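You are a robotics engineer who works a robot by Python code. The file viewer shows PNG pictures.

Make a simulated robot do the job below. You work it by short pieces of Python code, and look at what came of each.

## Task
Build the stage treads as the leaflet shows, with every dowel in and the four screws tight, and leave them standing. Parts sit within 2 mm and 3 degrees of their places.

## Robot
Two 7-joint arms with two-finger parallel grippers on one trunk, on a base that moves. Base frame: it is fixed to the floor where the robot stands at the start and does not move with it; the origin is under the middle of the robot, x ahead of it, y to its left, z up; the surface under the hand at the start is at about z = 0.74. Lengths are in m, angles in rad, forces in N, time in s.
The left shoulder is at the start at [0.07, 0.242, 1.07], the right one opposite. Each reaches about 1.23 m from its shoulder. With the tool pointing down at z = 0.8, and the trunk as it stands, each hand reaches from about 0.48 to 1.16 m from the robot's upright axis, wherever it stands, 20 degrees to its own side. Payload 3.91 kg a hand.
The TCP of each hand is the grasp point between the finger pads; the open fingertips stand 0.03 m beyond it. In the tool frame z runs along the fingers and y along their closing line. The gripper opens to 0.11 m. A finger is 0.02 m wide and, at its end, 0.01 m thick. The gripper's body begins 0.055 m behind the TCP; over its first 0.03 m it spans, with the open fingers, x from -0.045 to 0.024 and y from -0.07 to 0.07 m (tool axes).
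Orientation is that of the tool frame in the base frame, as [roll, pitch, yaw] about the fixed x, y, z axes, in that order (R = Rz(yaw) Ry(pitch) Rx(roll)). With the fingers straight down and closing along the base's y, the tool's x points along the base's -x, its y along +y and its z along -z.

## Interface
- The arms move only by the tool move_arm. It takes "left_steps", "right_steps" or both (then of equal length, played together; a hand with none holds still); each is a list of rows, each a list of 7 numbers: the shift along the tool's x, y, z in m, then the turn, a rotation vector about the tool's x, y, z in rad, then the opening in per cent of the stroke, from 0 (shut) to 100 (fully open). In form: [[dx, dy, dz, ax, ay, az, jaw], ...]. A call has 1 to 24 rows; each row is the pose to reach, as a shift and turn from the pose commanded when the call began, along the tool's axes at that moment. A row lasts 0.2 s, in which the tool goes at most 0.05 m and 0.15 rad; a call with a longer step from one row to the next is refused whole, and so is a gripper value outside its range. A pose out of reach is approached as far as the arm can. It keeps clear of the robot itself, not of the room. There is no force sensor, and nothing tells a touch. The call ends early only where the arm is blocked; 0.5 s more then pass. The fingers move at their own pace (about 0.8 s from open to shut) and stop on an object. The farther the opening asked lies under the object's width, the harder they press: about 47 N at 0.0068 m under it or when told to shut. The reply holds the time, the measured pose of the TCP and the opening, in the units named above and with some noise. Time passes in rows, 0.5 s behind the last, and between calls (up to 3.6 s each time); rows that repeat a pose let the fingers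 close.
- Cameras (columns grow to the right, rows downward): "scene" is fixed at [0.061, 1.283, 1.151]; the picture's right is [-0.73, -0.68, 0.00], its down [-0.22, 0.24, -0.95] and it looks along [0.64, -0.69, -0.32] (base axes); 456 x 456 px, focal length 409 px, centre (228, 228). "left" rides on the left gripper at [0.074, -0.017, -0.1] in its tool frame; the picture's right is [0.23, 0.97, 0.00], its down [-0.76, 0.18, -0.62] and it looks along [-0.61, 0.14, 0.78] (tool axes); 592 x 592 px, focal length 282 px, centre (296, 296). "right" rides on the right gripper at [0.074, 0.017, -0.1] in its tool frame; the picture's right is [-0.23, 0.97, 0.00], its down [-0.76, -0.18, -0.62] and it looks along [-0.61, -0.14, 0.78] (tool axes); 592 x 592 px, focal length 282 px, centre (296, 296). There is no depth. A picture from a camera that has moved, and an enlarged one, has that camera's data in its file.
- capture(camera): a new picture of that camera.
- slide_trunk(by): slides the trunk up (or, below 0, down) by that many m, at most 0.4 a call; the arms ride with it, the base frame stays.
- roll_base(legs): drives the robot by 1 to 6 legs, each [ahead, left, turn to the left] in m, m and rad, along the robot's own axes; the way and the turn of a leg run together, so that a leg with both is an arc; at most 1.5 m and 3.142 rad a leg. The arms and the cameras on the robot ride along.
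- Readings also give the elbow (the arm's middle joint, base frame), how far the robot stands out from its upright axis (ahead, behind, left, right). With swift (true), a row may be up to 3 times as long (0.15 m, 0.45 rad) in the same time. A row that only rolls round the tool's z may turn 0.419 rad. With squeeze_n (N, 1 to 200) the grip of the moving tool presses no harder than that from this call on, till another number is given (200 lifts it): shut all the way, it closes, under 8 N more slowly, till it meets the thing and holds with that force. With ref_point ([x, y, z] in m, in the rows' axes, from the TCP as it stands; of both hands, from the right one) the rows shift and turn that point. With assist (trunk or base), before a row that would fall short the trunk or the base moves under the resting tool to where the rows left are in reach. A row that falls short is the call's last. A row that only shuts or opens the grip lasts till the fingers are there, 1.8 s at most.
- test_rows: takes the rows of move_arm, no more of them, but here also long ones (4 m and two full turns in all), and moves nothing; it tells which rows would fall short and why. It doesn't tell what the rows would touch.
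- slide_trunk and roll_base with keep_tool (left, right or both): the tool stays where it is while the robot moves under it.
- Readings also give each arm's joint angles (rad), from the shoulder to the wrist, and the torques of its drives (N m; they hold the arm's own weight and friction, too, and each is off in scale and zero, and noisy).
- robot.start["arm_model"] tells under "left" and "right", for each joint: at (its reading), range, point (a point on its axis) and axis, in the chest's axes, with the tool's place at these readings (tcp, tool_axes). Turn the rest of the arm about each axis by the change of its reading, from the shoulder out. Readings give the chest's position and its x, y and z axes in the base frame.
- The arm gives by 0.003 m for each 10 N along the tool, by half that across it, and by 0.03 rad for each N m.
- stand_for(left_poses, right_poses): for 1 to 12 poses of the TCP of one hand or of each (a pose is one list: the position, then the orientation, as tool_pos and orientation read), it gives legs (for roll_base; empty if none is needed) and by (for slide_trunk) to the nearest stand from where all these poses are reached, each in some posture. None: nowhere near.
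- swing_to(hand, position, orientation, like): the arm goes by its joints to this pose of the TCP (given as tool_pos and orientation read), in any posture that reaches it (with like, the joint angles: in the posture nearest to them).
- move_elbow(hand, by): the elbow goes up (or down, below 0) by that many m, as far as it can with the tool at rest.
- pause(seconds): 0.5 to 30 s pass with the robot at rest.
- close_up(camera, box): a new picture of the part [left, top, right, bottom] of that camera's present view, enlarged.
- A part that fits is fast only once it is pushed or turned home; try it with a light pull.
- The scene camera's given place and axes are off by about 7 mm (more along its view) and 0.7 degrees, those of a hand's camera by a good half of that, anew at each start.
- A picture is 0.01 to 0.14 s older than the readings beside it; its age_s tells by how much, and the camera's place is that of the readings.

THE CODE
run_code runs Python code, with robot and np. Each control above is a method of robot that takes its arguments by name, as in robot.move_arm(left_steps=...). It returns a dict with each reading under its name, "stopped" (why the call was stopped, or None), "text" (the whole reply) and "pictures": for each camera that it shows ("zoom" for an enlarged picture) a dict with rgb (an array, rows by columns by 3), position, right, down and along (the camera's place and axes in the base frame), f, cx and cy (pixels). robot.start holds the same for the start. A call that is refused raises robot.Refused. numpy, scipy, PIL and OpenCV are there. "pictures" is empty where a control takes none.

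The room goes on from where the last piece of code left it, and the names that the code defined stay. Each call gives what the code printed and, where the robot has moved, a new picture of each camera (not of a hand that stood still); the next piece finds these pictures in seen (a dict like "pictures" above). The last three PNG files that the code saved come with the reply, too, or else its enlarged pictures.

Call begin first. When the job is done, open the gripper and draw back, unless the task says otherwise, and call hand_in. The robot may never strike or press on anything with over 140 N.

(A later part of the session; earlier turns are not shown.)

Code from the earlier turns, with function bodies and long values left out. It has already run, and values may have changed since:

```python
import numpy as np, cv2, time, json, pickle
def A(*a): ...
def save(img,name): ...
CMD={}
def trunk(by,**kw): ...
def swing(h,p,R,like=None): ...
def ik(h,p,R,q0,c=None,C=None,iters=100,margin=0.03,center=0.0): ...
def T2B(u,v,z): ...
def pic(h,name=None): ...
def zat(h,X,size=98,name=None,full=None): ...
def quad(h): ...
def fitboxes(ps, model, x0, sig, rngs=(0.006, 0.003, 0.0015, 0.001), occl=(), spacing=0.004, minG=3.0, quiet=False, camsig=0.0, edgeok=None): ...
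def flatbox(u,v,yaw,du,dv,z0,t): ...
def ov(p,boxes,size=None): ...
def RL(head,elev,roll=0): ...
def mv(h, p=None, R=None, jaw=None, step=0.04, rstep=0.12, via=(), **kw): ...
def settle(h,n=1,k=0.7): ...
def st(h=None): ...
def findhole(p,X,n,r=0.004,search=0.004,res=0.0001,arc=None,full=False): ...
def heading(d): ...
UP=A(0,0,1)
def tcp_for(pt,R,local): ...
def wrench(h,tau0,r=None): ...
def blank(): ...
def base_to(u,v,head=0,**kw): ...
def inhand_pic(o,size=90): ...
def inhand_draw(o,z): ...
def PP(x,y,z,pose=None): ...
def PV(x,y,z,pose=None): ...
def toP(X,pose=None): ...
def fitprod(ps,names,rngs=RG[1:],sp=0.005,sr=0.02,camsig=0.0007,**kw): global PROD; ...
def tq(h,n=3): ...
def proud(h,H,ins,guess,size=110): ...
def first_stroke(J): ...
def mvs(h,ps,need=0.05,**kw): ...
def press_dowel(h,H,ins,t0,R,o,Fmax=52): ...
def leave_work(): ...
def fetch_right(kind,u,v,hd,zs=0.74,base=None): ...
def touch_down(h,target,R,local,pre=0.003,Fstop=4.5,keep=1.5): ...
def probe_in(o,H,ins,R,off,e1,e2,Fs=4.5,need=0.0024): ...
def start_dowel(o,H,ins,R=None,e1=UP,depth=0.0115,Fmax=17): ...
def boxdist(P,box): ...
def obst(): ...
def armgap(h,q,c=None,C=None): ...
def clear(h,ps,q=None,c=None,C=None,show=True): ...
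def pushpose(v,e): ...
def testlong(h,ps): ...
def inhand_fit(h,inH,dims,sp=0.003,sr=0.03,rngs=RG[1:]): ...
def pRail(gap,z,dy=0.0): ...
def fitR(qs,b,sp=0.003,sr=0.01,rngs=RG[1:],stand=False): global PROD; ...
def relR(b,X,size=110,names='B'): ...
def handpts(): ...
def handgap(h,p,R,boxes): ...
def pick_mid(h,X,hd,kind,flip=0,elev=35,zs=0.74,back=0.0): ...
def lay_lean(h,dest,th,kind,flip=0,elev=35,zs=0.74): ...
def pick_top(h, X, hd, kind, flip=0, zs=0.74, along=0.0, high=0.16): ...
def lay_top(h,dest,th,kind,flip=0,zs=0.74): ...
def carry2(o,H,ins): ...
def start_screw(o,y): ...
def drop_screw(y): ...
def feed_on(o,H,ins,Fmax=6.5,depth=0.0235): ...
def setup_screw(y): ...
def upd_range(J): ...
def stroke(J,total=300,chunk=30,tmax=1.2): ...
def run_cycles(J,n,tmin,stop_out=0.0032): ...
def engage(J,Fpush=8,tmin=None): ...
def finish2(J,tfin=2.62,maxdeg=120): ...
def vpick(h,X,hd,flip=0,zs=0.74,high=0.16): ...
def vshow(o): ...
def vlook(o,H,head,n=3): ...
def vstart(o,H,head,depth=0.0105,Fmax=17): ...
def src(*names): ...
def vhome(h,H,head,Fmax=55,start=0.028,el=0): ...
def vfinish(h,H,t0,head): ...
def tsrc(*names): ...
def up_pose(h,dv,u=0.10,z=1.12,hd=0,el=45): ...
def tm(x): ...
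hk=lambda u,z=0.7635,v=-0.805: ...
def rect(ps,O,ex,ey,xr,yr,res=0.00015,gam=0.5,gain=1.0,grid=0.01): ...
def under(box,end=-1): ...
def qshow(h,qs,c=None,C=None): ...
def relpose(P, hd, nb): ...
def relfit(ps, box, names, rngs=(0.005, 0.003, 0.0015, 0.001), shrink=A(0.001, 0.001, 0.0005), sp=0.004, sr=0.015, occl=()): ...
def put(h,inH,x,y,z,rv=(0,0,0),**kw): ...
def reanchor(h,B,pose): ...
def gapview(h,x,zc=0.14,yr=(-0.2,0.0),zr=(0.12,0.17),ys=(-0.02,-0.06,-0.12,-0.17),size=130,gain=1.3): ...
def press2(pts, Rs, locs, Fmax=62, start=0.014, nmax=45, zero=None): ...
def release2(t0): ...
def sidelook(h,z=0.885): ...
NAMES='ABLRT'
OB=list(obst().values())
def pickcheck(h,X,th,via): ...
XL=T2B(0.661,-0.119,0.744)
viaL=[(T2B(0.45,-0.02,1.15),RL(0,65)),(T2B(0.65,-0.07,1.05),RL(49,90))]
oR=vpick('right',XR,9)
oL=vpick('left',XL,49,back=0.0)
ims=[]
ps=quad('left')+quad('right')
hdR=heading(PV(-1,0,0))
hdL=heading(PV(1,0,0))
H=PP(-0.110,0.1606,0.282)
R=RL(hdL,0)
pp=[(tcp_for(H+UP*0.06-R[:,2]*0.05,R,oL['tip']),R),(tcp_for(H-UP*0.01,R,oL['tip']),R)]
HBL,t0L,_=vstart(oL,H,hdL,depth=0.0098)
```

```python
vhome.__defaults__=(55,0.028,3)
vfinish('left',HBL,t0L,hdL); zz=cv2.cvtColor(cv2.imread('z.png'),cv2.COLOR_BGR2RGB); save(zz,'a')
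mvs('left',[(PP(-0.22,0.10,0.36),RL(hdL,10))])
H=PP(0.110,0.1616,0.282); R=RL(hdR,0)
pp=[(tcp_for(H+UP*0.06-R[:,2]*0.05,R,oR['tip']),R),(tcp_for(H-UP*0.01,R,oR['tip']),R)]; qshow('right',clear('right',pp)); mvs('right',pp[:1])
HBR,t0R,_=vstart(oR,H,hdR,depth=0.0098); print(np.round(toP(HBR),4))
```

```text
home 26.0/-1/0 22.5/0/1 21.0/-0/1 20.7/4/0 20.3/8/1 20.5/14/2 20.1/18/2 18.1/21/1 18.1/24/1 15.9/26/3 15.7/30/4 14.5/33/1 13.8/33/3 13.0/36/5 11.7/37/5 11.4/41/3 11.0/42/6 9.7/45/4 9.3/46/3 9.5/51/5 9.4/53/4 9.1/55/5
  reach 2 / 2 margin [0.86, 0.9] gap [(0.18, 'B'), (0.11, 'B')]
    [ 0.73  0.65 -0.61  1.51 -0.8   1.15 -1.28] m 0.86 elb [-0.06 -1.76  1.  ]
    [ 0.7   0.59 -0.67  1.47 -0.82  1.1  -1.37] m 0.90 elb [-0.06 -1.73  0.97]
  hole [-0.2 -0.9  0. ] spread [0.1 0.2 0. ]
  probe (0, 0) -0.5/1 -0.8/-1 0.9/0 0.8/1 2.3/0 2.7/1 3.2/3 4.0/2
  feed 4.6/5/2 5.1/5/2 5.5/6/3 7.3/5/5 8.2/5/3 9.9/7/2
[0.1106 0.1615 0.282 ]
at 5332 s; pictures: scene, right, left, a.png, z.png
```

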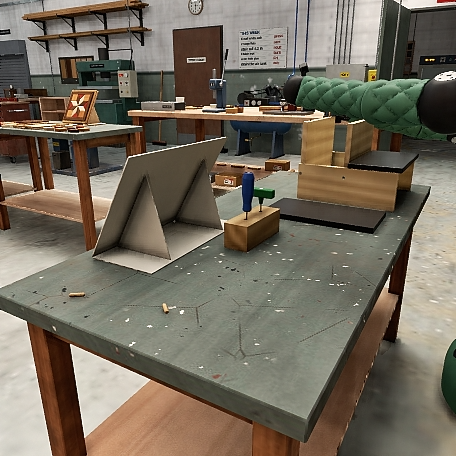

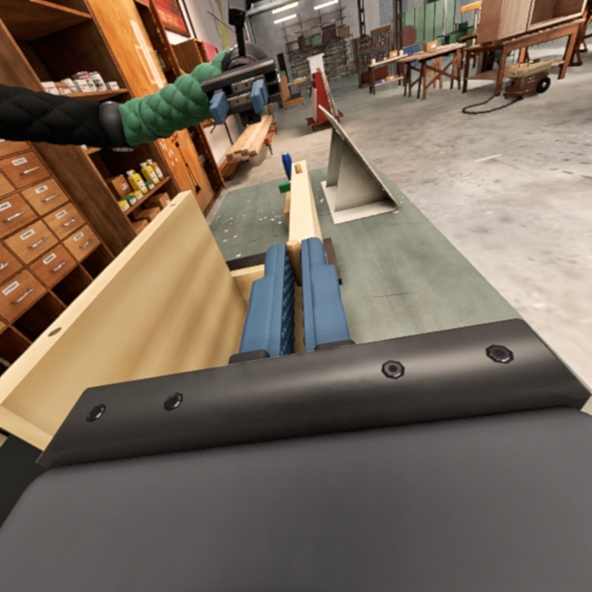

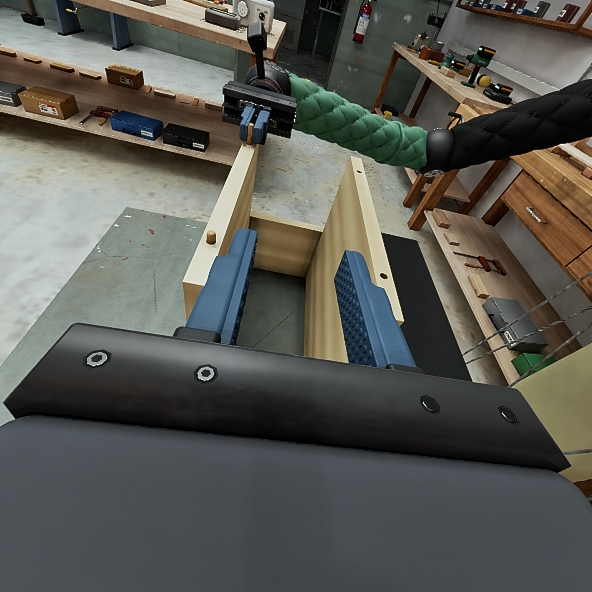

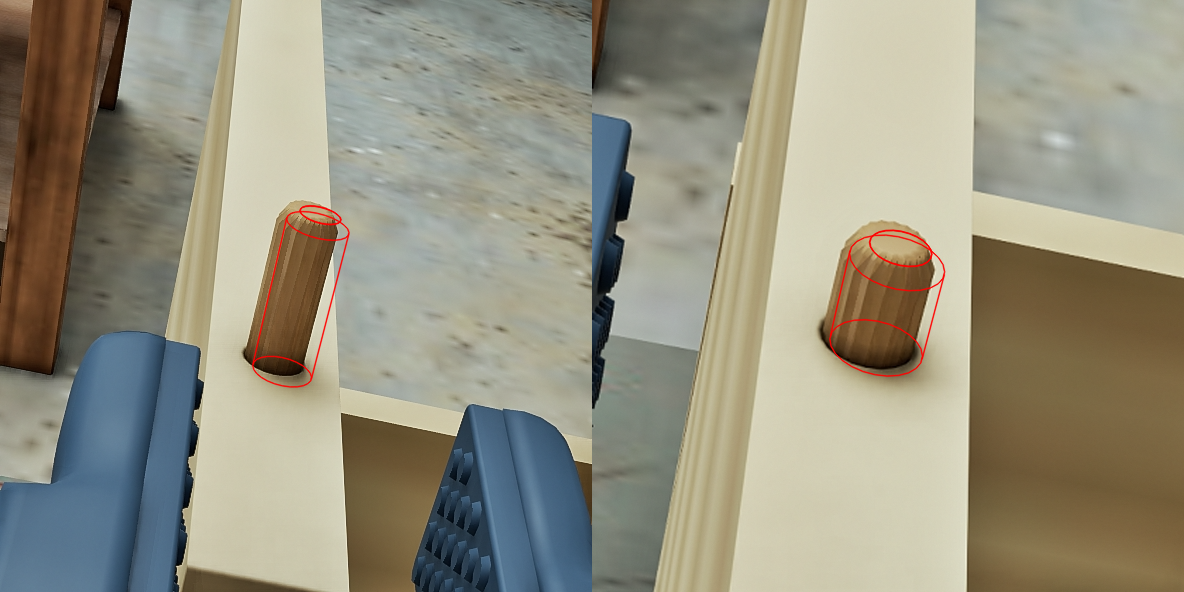

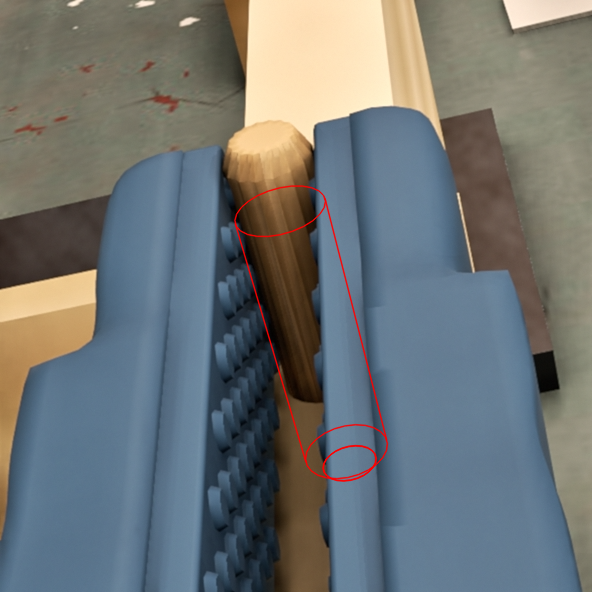

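```python
save(np.hstack([proud('left',HBR,-UP,0.025,size=50),proud('right',HBR,-UP,0.025,size=100)]),'z')
```

```text
at 5332 s; pictures: z.png
```

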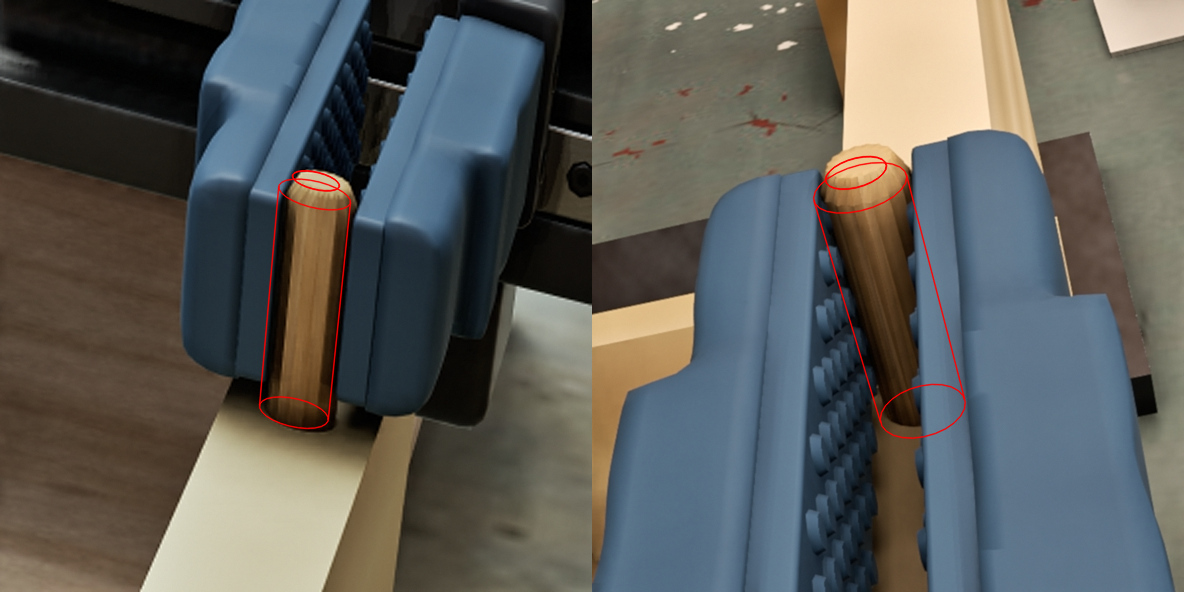

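```python
vfinish('right',HBR,t0R,hdR)
```

```text
home 25.3/-1/1 25.2/5/3 24.7/6/3 24.0/10/4 22.3/13/3 21.7/14/3 20.1/17/3 19.7/19/0 18.0/24/2 16.9/25/0 16.6/29/1 14.4/29/5 13.9/33/2 12.5/37/4 12.0/38/4 10.5/42/5 11.0/41/4 9.8/43/4 9.7/46/7 8.8/52/7 9.3/53/6 9.2/57/5
at 5357 s; pictures: scene, right, z.png
```

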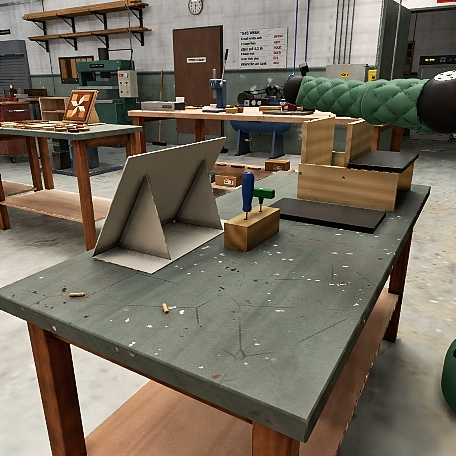

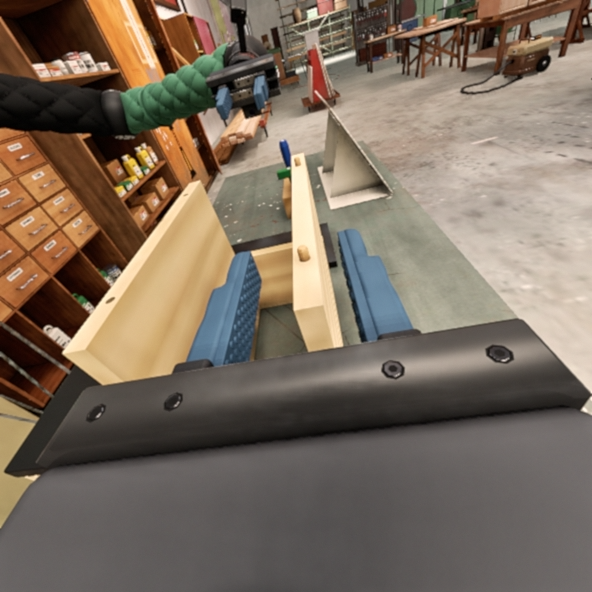

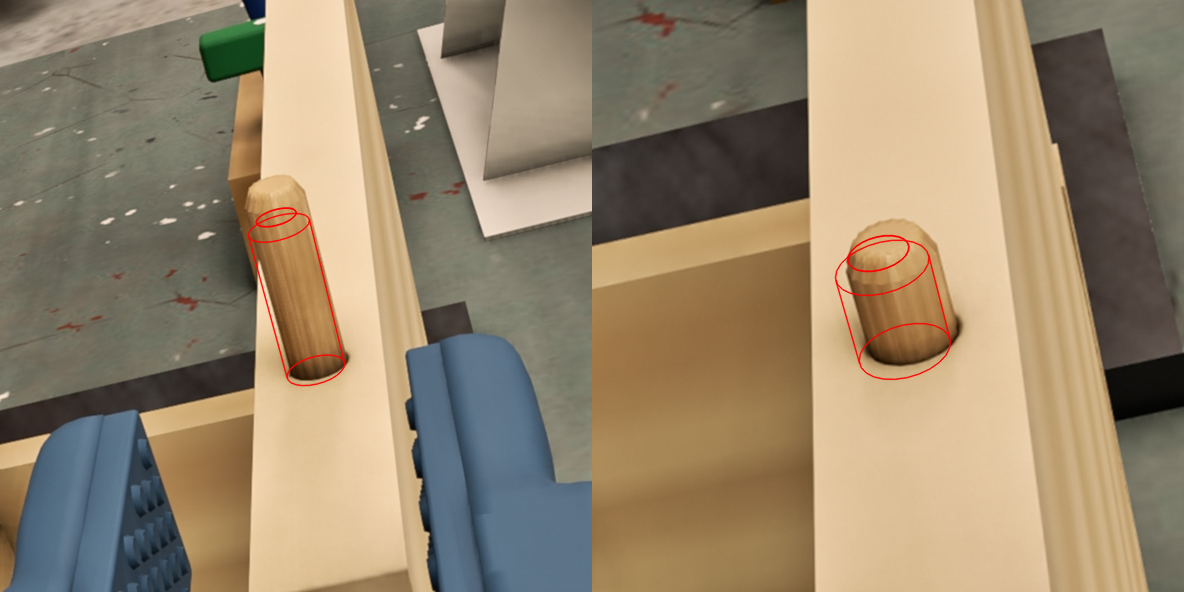

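```python
def handsup(jaw=26):
    for h,s in (('left',1),('right',-1)):
        P,R=CMD[h][:2]; pp=[(A(P[0],P[1],max(P[2],1.14))-R[:,2]*0.03,R),up_pose(h,0.27*s,u=0.27,z=1.19,hd=-45*s,el=45)]; clear(h,pp); mvs(h,pp,jaw=jaw)
handsup(); base_to(-0.42,-0.28,0); st()
XL=T2B(0.521,-0.073,0.744); viaL=[(T2B(0.48,-0.03,1.08),RL(20,80))]; pickcheck('left',XL,36,viaL)
XR=T2B(0.331,-0.123,0.744); viaR=[(T2B(0.25,-0.35,1.15),RL(10,70)),(T2B(0.31,-0.14,1.03),RL(-30,85))]; pickcheck('right',XR,-40,viaR)
blank()
```

```text
reach 2 / 2 margin [0.82, 0.34] gap [(0.18, 'leaf'), (0.32, 'A')]
  reach 2 / 2 margin [0.82, 0.35] gap [(0.22, 'B'), (0.31, 'A')]
base [-0.431 -0.293  1.018]
left T [ 0.2714 -0.0023  1.1899] z [ 0.51 -0.48 -0.71] x [ 0.52 -0.49  0.7 ] w 0.0289 q [ 1.37  1.26 -1.3   2.19 -1.72  0.89  0.2 ] elb [-0.17  0.46  1.28]
right T [ 0.2921 -0.5411  1.1895] z [ 0.48  0.52 -0.71] x [0.49 0.51 0.71] w 0.0282 q [ 0.98  1.13 -0.84  2.17 -1.77  1.08  0.14] elb [-0.12 -1.01  1.2 ]
t 5369.6 base [-0.431 -0.293  1.018] chest z 1.3114
  reach 4 / 4 margin [0.54, 0.62, 0.74, 0.79] gap [(0.26, 'leaf'), (0.14, 'leaf'), (0.08, 'leaf'), (0.11, 'leaf')]
    [[0.164, 0.218, 0.263], [0.074, 0.108, 0.183], [0.056, 0.088, 0.165], [0.08, 0.112, 0.189]]
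    [ 1.23  0.43 -1.64  0.98 -1.71  1.22  1.19]
  reach 5 / 5 margin [0.37, 0.55, 0.58, 0.53, 0.54] gap [(0.29, 'A'), (0.23, 'leaf'), (0.14, 'leaf'), (0.13, 'leaf'), (0.1, 'leaf')]
    [[0.278, 0.318, 0.29], [0.174, 0.181, 0.141], [0.144, 0.118, 0.069], [0.174, 0.146, 0.098], [0.134, 0.106, 0.058]]
    [ 1.25  0.14 -1.79  1.3  -1.82  1.24  1.96]
at 5370 s; pictures: scene, right, left
```

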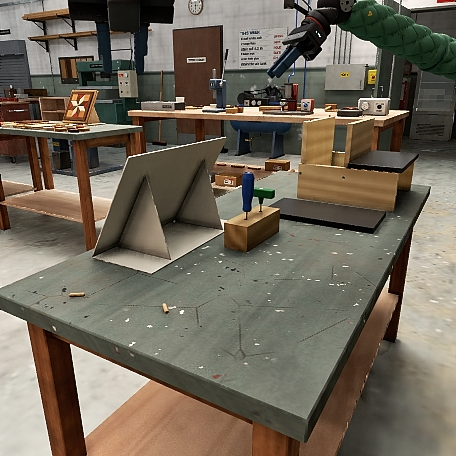

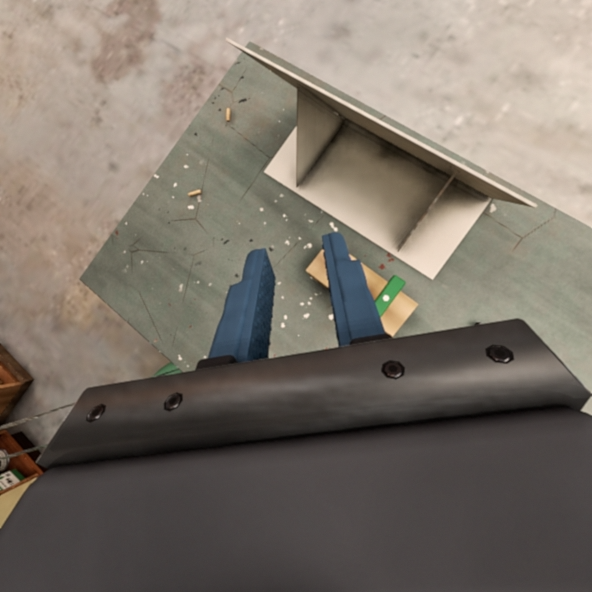

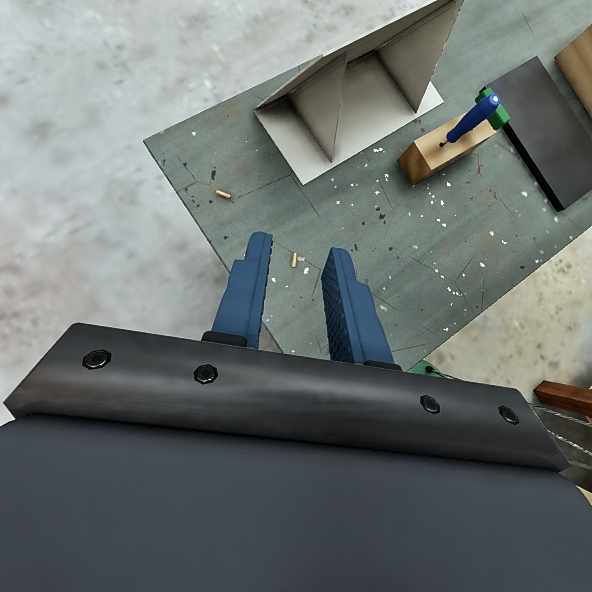

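```python
mvs('left',viaL); oL=vpick('left',XL,36,back=0.015); zL=inhand_draw(oL,inhand_pic(oL,90))
pp=[(CMD['left'][0]+UP*0.15,CMD['left'][1]),(T2B(0.42,0.12,1.12),RL(0,70)),(T2B(0.30,0.22,1.19),RL(-20,55))]; clear('left',pp); mvs('left',pp)
mvs('right',viaR); oR=vpick('right',XR,-40); zR=inhand_draw(oR,inhand_pic(oR,90)); save(np.hstack([zL,zR]),'z'); st()
```

```text
touch [-0.5, -0.5, -1.4, -4.4, -6.7] -2.7
  dowel at [ 0.5198 -0.0736  0.744 ] 37.7 touch -1.8 w 0.0065 ax -10.9
  reach 3 / 3 margin [0.54, 0.72, 0.54] gap [(0.17, 'leaf'), (0.41, 'leaf'), (0.59, 'leaf')]
  touch [0.2, 2.2, 0.7, 1.5, -3.0, -3.9, -7.3] -7.4
  dowel at [ 0.3301 -0.1223  0.744 ] -40.1 touch -3.7 w 0.0063 ax -11.5
left T [0.3007 0.2202 1.1892] z [ 0.54 -0.2  -0.82] x [ 0.77 -0.28  0.58] w 0.0065 q [ 1.43  1.43 -1.33  2.   -1.7   1.07  0.24] elb [-0.26  0.48  1.3 ]
right T [ 0.3377 -0.1289  0.8264] z [-0. -0. -1.] x [ 0.76 -0.65  0.  ] w 0.0063 q [ 1.09  0.19 -1.44  1.41 -2.05  1.52  1.92] elb [ 0.13 -0.59  1.06]
t 5413.2 base [-0.431 -0.293  1.018] chest z 1.3087
at 5413 s; pictures: scene, right, left, z.png
```

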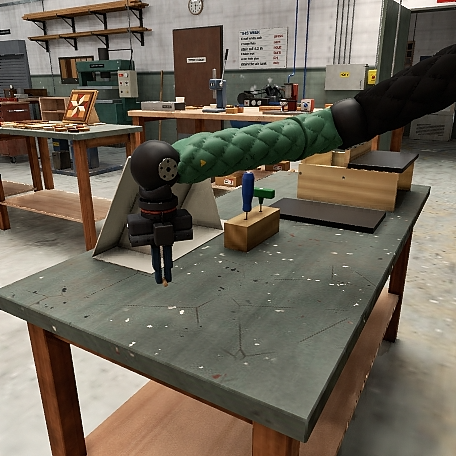

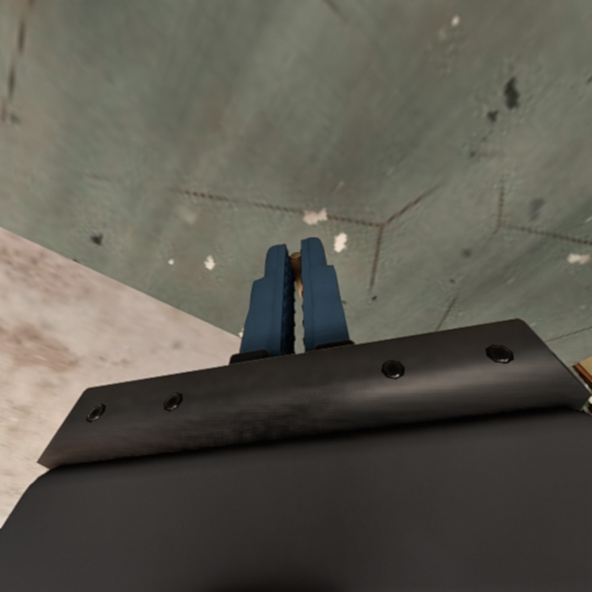

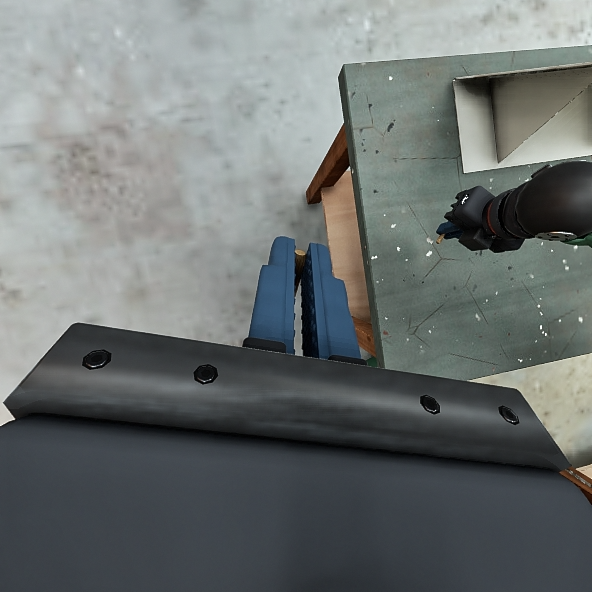

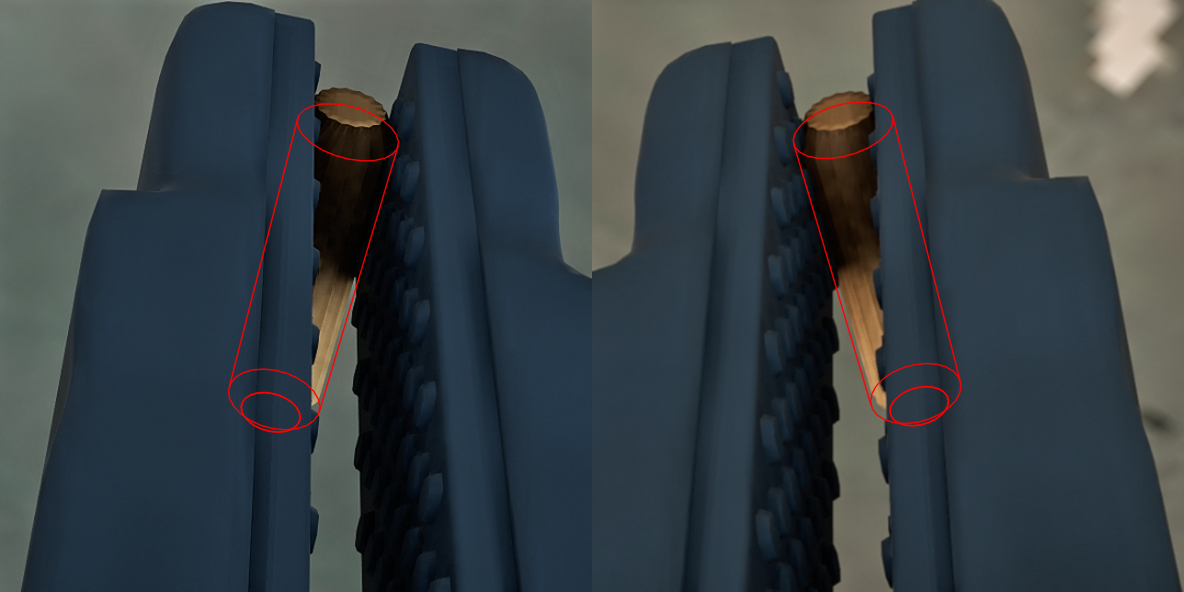

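```python
mvs('right',[(CMD['right'][0]+UP*0.1,CMD['right'][1])]+viaR[::-1]+[up_pose('right',-0.27,u=0.27,z=1.19,hd=45,el=45)]); mvs('left',[up_pose('left',0.27,u=0.27,z=1.19,hd=-45,el=45)])
base_to(-0.45,-1.20,0)
for h,sx in (('left',-1),('right',1)):
    hd=hdL if h=='left' else hdR; mvs(h,[(PP(sx*0.20,0.04,0.39),RL(hd+sx*-10,25))])
fitprod(quad('left')+quad('right'),NAMES); hdR=heading(PV(-1,0,0)); hdL=heading(PV(1,0,0))
H=PP(-0.110,-0.0005,0.282); R=RL(hdL,0)
pp=[(tcp_for(H+UP*0.06-R[:,2]*0.05,R,oL['tip']),R),(tcp_for(H-UP*0.01,R,oL['tip']),R)]; qshow('left',clear('left',pp)); mvs('left',pp[:1])
HAL,t0L,_=vstart(oL,H,hdL,depth=0.0115); print(np.round(toP(HAL),4))
save(np.hstack([proud('right',HAL,-UP,0.023,size=50),proud('left',HAL,-UP,0.023,size=100)]),'z')
```

```text
base [-0.45  -1.221  0.846]
  prod moved [-0.2 -0.1] -0.06 at [ 0.2436 -1.2018] -90.84
  reach 2 / 2 margin [0.63, 0.67] gap [(0.18, 'A'), (0.11, 'A')]
    [ 0.79  1.03 -0.95  1.88 -0.4   0.88 -1.53] m 0.63 elb [-0.15 -0.53  1.11]
    [ 0.73  0.94 -0.99  1.85 -0.46  0.83 -1.59] m 0.67 elb [-0.14 -0.56  1.06]
  hole [-0.6 -0.9  0. ] spread [0.1 0.  0. ]
  probe (0, 0) -1.7/-1 -0.4/0 -0.2/0 1.7/1 1.7/2 2.0/3 2.4/4 4.5/3
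  feed 6.5/2/2 7.0/3/4 8.2/3/2 8.6/6/3 9.9/8/1 10.4/9/1 12.0/9/0
[-0.1094 -0.0009  0.282 ]
at 5450 s; pictures: scene, right, left, z.png
```

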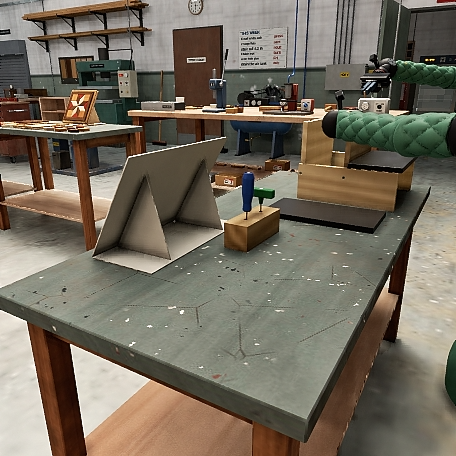

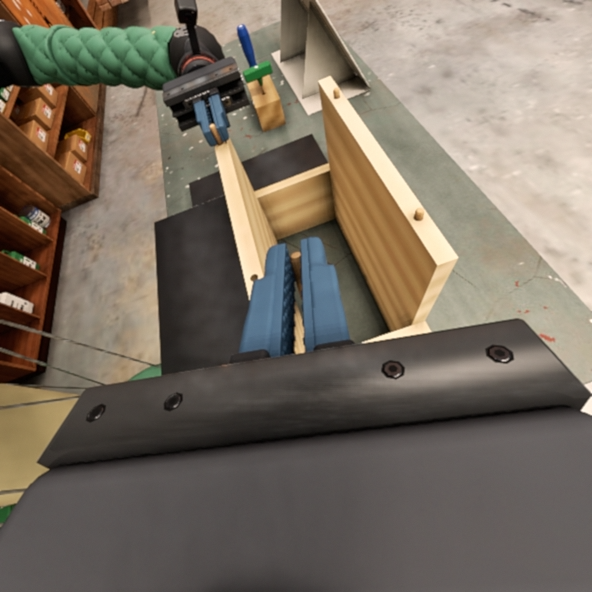

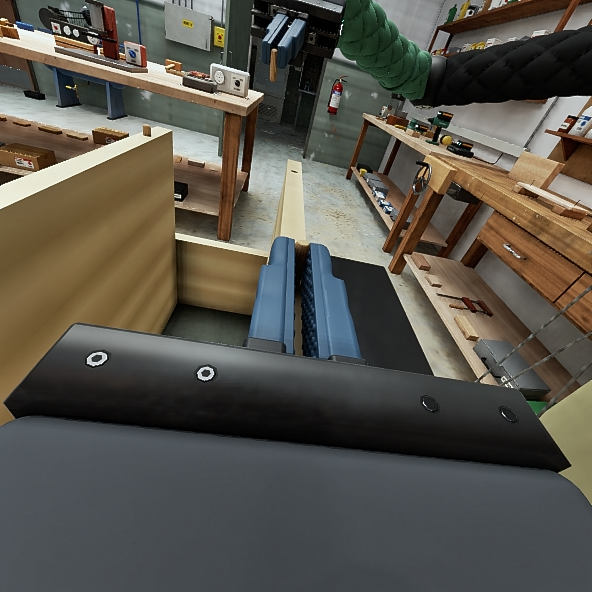

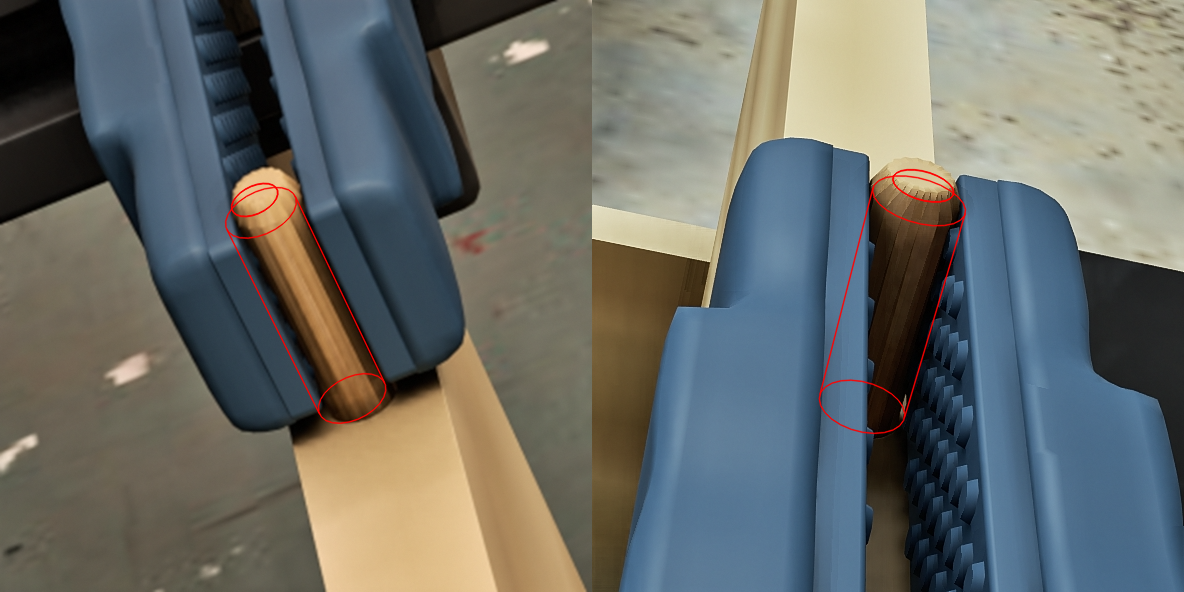

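```python
vfinish('left',HAL,t0L,hdL); zz=cv2.cvtColor(cv2.imread('z.png'),cv2.COLOR_BGR2RGB); save(zz,'a')
mvs('left',[(PP(-0.21,0.03,0.37),RL(hdL,15))])
H=PP(0.110,-0.0003,0.282); R=RL(hdR,0)
pp=[(tcp_for(H+UP*0.06-R[:,2]*0.05,R,oR['tip']),R),(tcp_for(H-UP*0.01,R,oR['tip']),R)]; qshow('right',clear('right',pp)); mvs('right',pp[:1])
HAR,t0R,_=vstart(oR,H,hdR,depth=0.012); print(np.round(toP(HAR),4))
save(np.hstack([proud('left',HAR,-UP,0.023,size=50),proud('right',HAR,-UP,0.023,size=100)]),'z')
```

```text
home 25.8/1/2 25.5/5/2 24.6/9/1 23.5/11/2 22.1/13/2 20.7/16/1 19.9/19/2 19.1/22/2 18.0/24/1 16.6/28/2 15.6/29/1 14.1/34/2 13.6/34/2 12.1/38/2 10.3/40/2 10.4/42/2 10.1/44/2 9.7/45/2 9.7/51/5 9.3/54/5 8.9/58/2
  reach 2 / 2 margin [0.57, 0.62] gap [(0.18, 'A'), (0.11, 'A')]
    [ 0.69  0.99 -0.84  1.94 -0.54  0.8  -1.42] m 0.57 elb [-0.14 -1.9   1.07]
    [ 0.65  0.89 -0.89  1.89 -0.6   0.76 -1.48] m 0.62 elb [-0.13 -1.86  1.02]
  hole [0. 1. 0.] spread [0.1 0.  0. ]
  probe (0, 0) -3.4/-0 -0.6/-1 -0.3/1 1.4/-1 1.6/1 2.8/0 3.9/1
  feed 4.5/5/2 5.8/3/3 6.7/3/1 6.8/7/2 7.9/7/2 9.5/9/3 9.8/7/2 10.1/9/2 11.8/10/1 13.2/10/1
[ 0.1093 -0.0003  0.282 ]
at 5492 s; pictures: scene, right, left, a.png, z.png
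```

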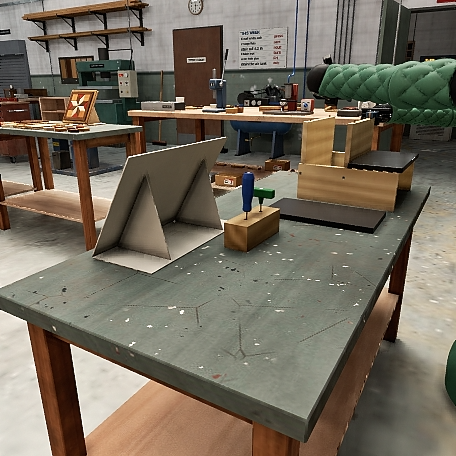

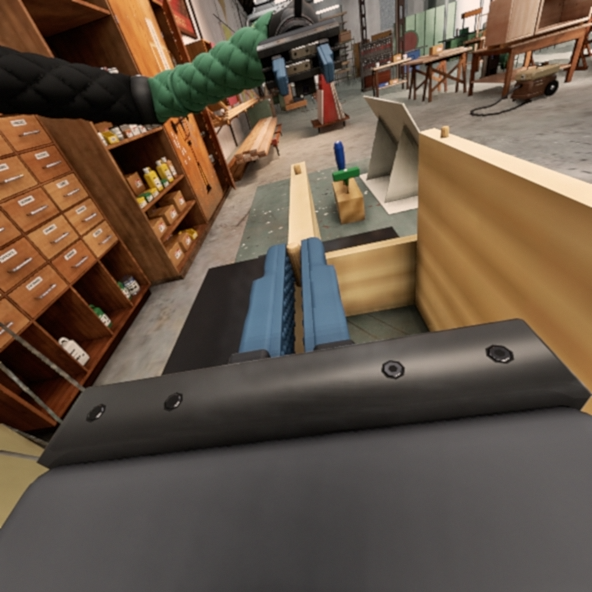

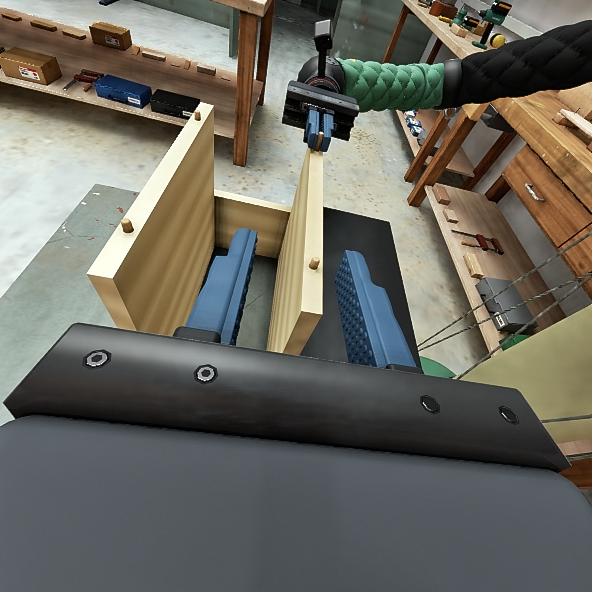

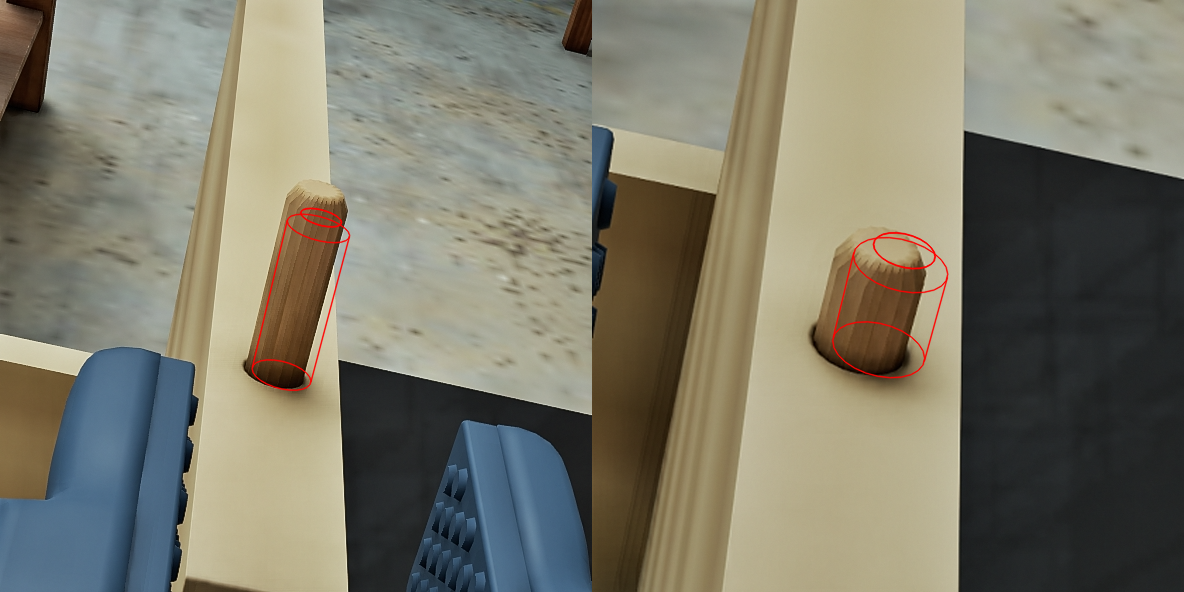

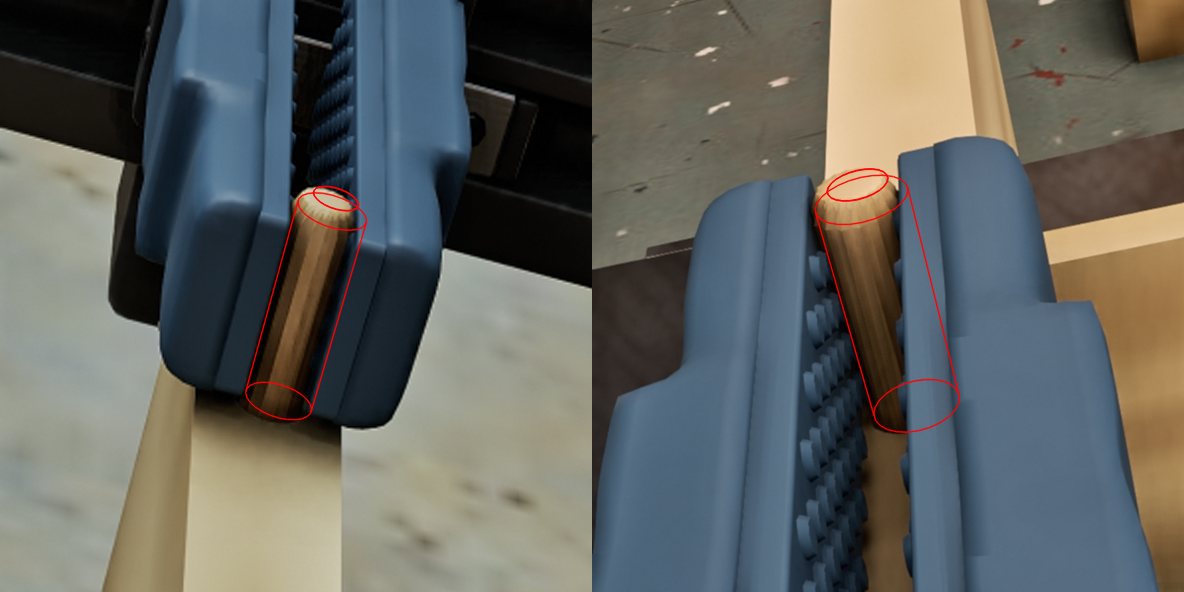

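```python
vfinish('right',HAR,t0R,hdR); zz=cv2.cvtColor(cv2.imread('z.png'),cv2.COLOR_BGR2RGB); save(zz,'a')
P,R=CMD['right'][:2]; mvs('right',[(P+UP*0.09-R[:,2]*0.03,R),up_pose('right',-0.27,u=0.27,z=1.19,hd=45,el=45)])
pp=[(T2B(0.28,-0.90,1.13),RL(-60,35)),(T2B(0.30,-0.85,1.08),RL(-10,65)),(T2B(0.36,-0.85,0.96),RL(0,72))]; clear('left',pp); print([handgap('left',p,r,OB) for p,r in pp]); mvs('left',pp,jaw=75)
ps=quad('left'); t1=lambda x:[flatbox(x[0],x[1],x[2],0.358,0.191,0.74,0.018)]
x=fitboxes(ps,t1,[0.26,-0.853,0.0],[0.005,0.005,0.03],camsig=0.0005); print(np.round(x,4)); UX=x
R=RL(0,72); pp=[hk(u,z,UX[1]) for u,z in ((0.465,0.85),(0.465,0.745),(0.36,0.745),(0.262,0.745))]
clear('left',pp); print([handgap('left',p,r,OB) for p,r in pp]); save(ov(pic('left'),t1(x)),'z')
```

```text
home 24.9/1/1 22.4/-3/3 21.6/1/1 21.6/7/1 21.7/11/1 21.8/15/3 18.4/18/1 18.6/19/5 18.1/23/6 17.0/26/5 14.6/31/1 13.9/30/2 12.2/33/6 11.5/36/3 10.4/38/3 8.9/42/2 8.8/42/3 8.7/47/1 10.4/48/3 10.5/52/3 10.2/56/3
  reach 3 / 3 margin [0.51, 0.5, 0.73] gap [(0.3, 'A'), (0.25, 'A'), (0.17, 'A')]
[[0.203, 0.252, 0.264], [0.161, 0.208, 0.247], [0.126, 0.155, 0.172]]
fit n 126 med mm 0.079 sd [0.51 0.52 1.07]
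[ 0.2608 -0.8533  0.0005]
  reach 4 / 4 margin [0.89, 0.85, 0.73, 0.61] gap [(0.14, 'B'), (0.13, 'drv'), (0.14, 'L'), (0.13, 'T')]
[[0.113, 0.139, 0.161], [0.102, 0.122, 0.161], [0.101, 0.119, 0.164], [0.099, 0.117, 0.162]]
at 5527 s; pictures: scene, right, left, a.png, z.png
```

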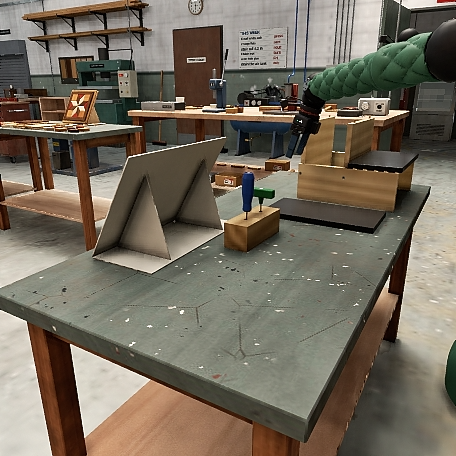

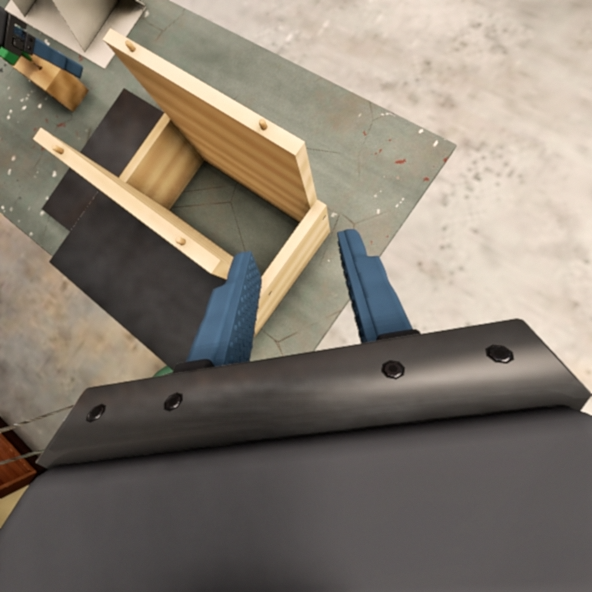

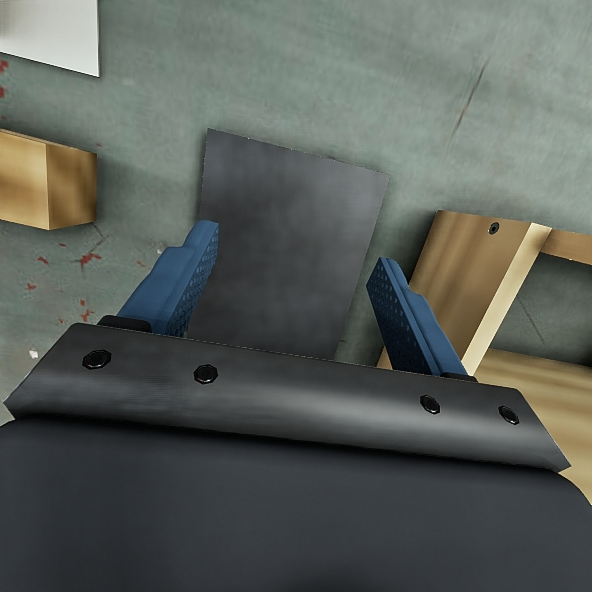

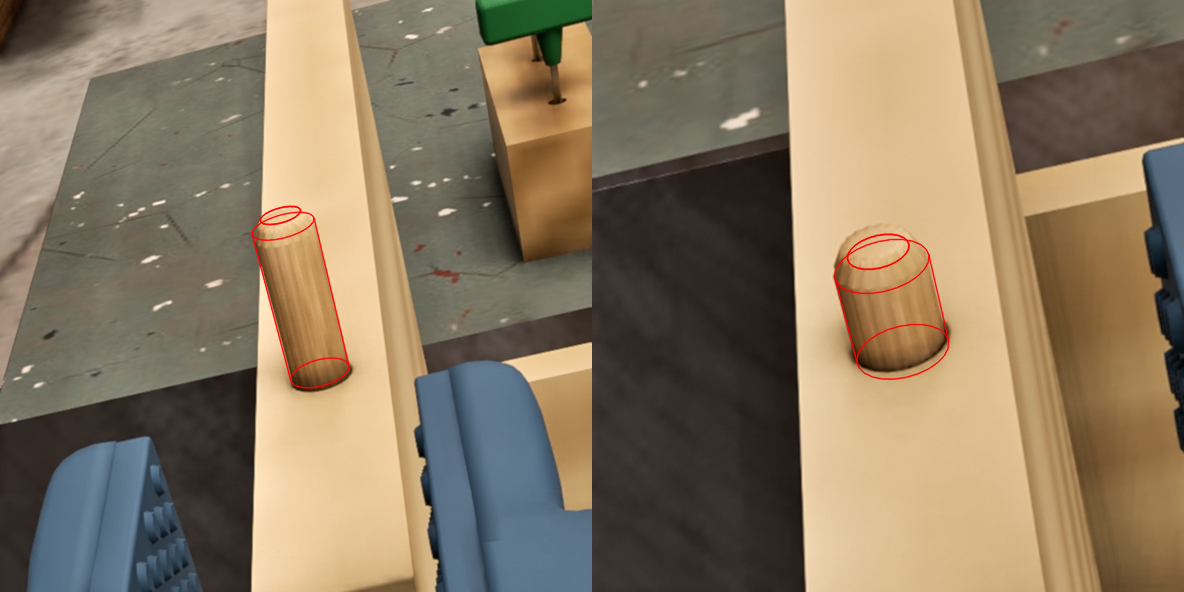

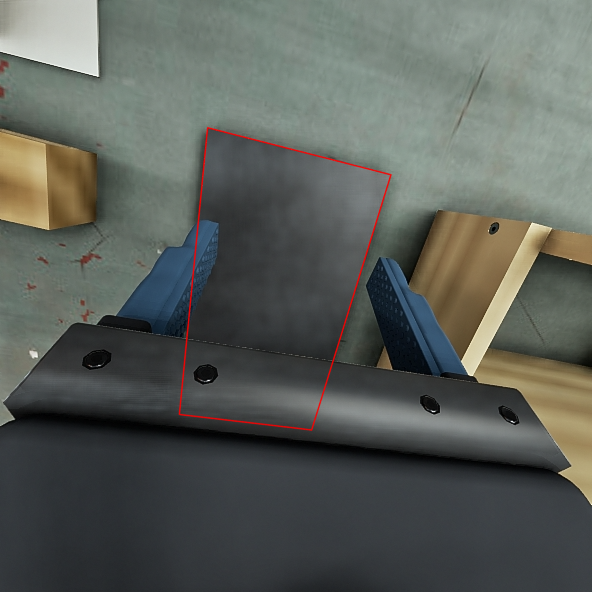

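```python
v0=UX[1]; R=RL(0,72)
mvs('left',[hk(0.465,0.85,v0),hk(0.465,0.775,v0)]); settle('left'); mv('left',*hk(0.463,0.746,v0),step=0.008); settle('left'); t0=tq('left',2)
mv('left',*hk(0.435,0.746,v0),step=0.005); print(np.round(wrench('left',t0),1)); mv('left',*hk(0.267,0.746,v0),step=0.008); print(np.round(wrench('left',t0),1))
mv('left',*hk(0.274,0.748,v0),step=0.005); mv('left',*hk(0.285,0.82,v0),step=0.02)
pp=[(T2B(0.15,-0.84,0.97),RL(0,80)),(T2B(0.05,-0.84,0.96),RL(0,90))]; clear('left',pp); mvs('left',pp[:1]); ps=quad('left'); mvs('left',pp[1:]); ps+=quad('left')
t2=lambda x:[flatbox(x[0],x[1],x[2],x[3],x[4],0.74,0.018)]
x=fitboxes(ps,t2,[0.084,v0,0.0,0.358,0.191],[0.005,0.005,0.03,0.002,0.002],camsig=0.0005); print(np.round(x,4)); UX=x
save(ov(pic('left'),t2(x)),'z')
```

```text
[-1.9  1.  -4.9]
[-5.8  1.  -6. ]
  reach 2 / 2 margin [0.31, 0.18] gap [(0.22, 'A'), (0.25, 'A')]
fit n 339 med mm 0.056 sd [0.38 0.36 0.46 0.74 0.23]
[ 0.0825 -0.8514  0.0011  0.3591  0.1911]
at 5544 s; pictures: scene, left, z.png
```

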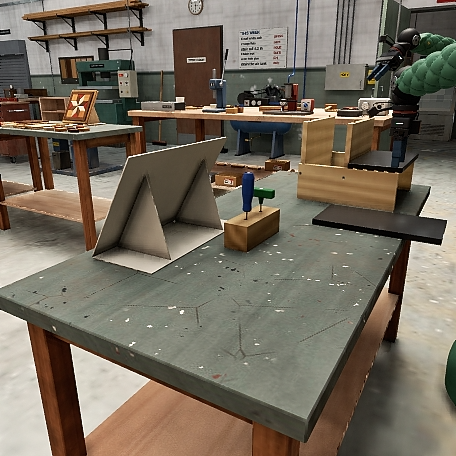

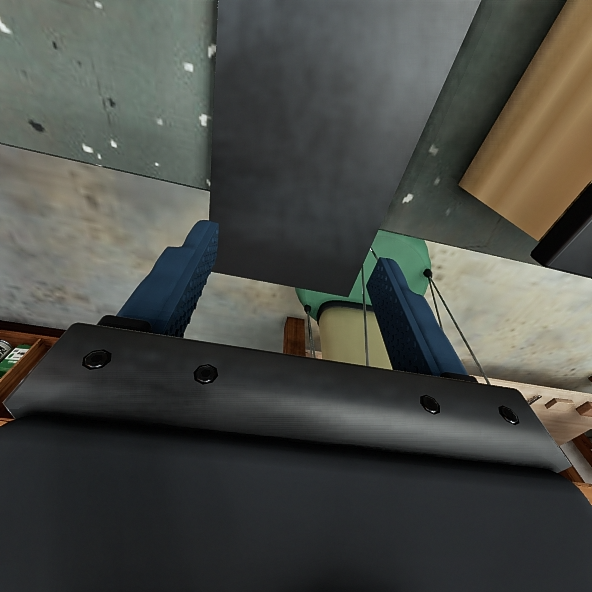

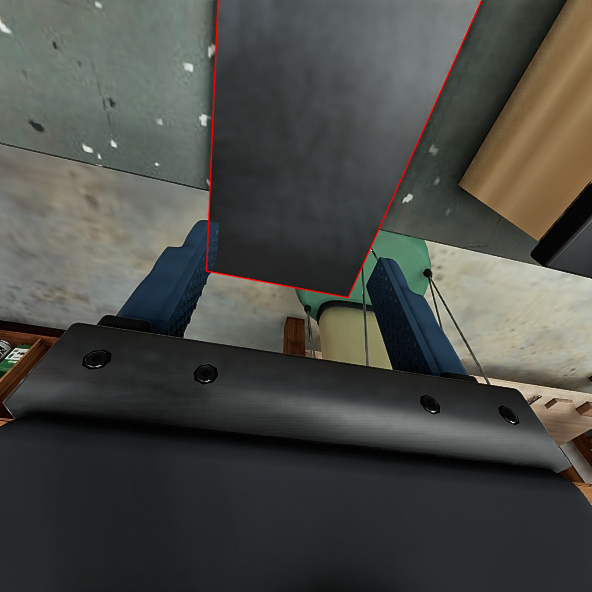

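```python
pp=[(T2B(0.16,-0.86,1.08),RL(-10,60))]; clear('left',pp); mvs('left',pp,jaw=45)
base_to(-0.49,-0.66,0); base_to(-0.69,-0.63,-8); st()
R=RL(0,0,-90); Pw=T2B(-0.02,-0.57,1.03)
q,e=ik('left',Pw,R,A(0.6,0.7,-1.2,2.1,-0.7,-1.3,-0.1),center=0.1); print(np.round(q,2),e)
try: swing('left',Pw,R,like=q)
except robot.Refused as ex: print(ex)
st()
pp=[(T2B(-0.14,-0.76,0.93),R),(T2B(-0.16,-0.87,0.83),R),(T2B(-0.15,-0.88,0.62),R)]; qshow('left',clear('left',pp)); blank()
```

```text
reach 1 / 1 margin [0.17] gap [(0.29, 'A')]
base [-0.488 -0.667  0.903]
base [-0.691 -0.632 -8.321]
left T [-0.0342 -0.3697  1.0812] z [ 0.48 -0.16 -0.86] x [ 0.82 -0.28  0.5 ] w 0.049 q [ 1.3   1.38 -1.4   2.37 -2.09  1.18  0.89] elb [-0.38  0.1   1.27]
right T [-0.0252 -1.0083  1.1913] z [ 0.57  0.41 -0.71] x [0.57 0.42 0.71] w 0.0438 q [ 1.31  1.23 -1.21  2.16 -1.7   0.93  0.17] elb [-0.52 -1.4   1.26]
t 5552.8 base [-0.691 -0.632 -8.321] chest z 1.2988
[ 0.4   0.71 -0.93  2.3  -0.72 -1.34 -0.29] 1.5429806077482946e-09
left T [-0.0206 -0.5696  1.0298] z [1. 0. 0.] x [-0.  1.  0.] w 0.049 q [ 1.06  0.84 -1.66  2.32 -0.58 -1.67  0.1 ] elb [-0.2  -0.07  1.1 ]
right T [-0.0228 -1.0091  1.191 ] z [ 0.57  0.42 -0.71] x [0.57 0.42 0.71] w 0.0438 q [ 1.32  1.23 -1.21  2.16 -1.7   0.93  0.17] elb [-0.52 -1.41  1.26]
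t 5558.5 base [-0.691 -0.632 -8.321] chest z 1.298
  reach 3 / 3 margin [0.39, 0.54, 0.46] gap [(0.41, 'T'), (0.38, 'T'), (0.39, 'L')]
    [ 0.4   0.37 -1.28  2.13 -1.06 -1.56 -0.27] m 0.39 elb [-0.35 -0.27  0.83]
    [ 0.24  0.14 -1.22  1.81 -1.27 -1.41 -0.18] m 0.54 elb [-0.44 -0.38  0.78]
    [ 0.17  0.05 -1.19  1.33 -1.45 -1.3   0.24] m 0.46 elb [-0.48 -0.42  0.77]
at 5558 s; pictures: scene, right, left
```

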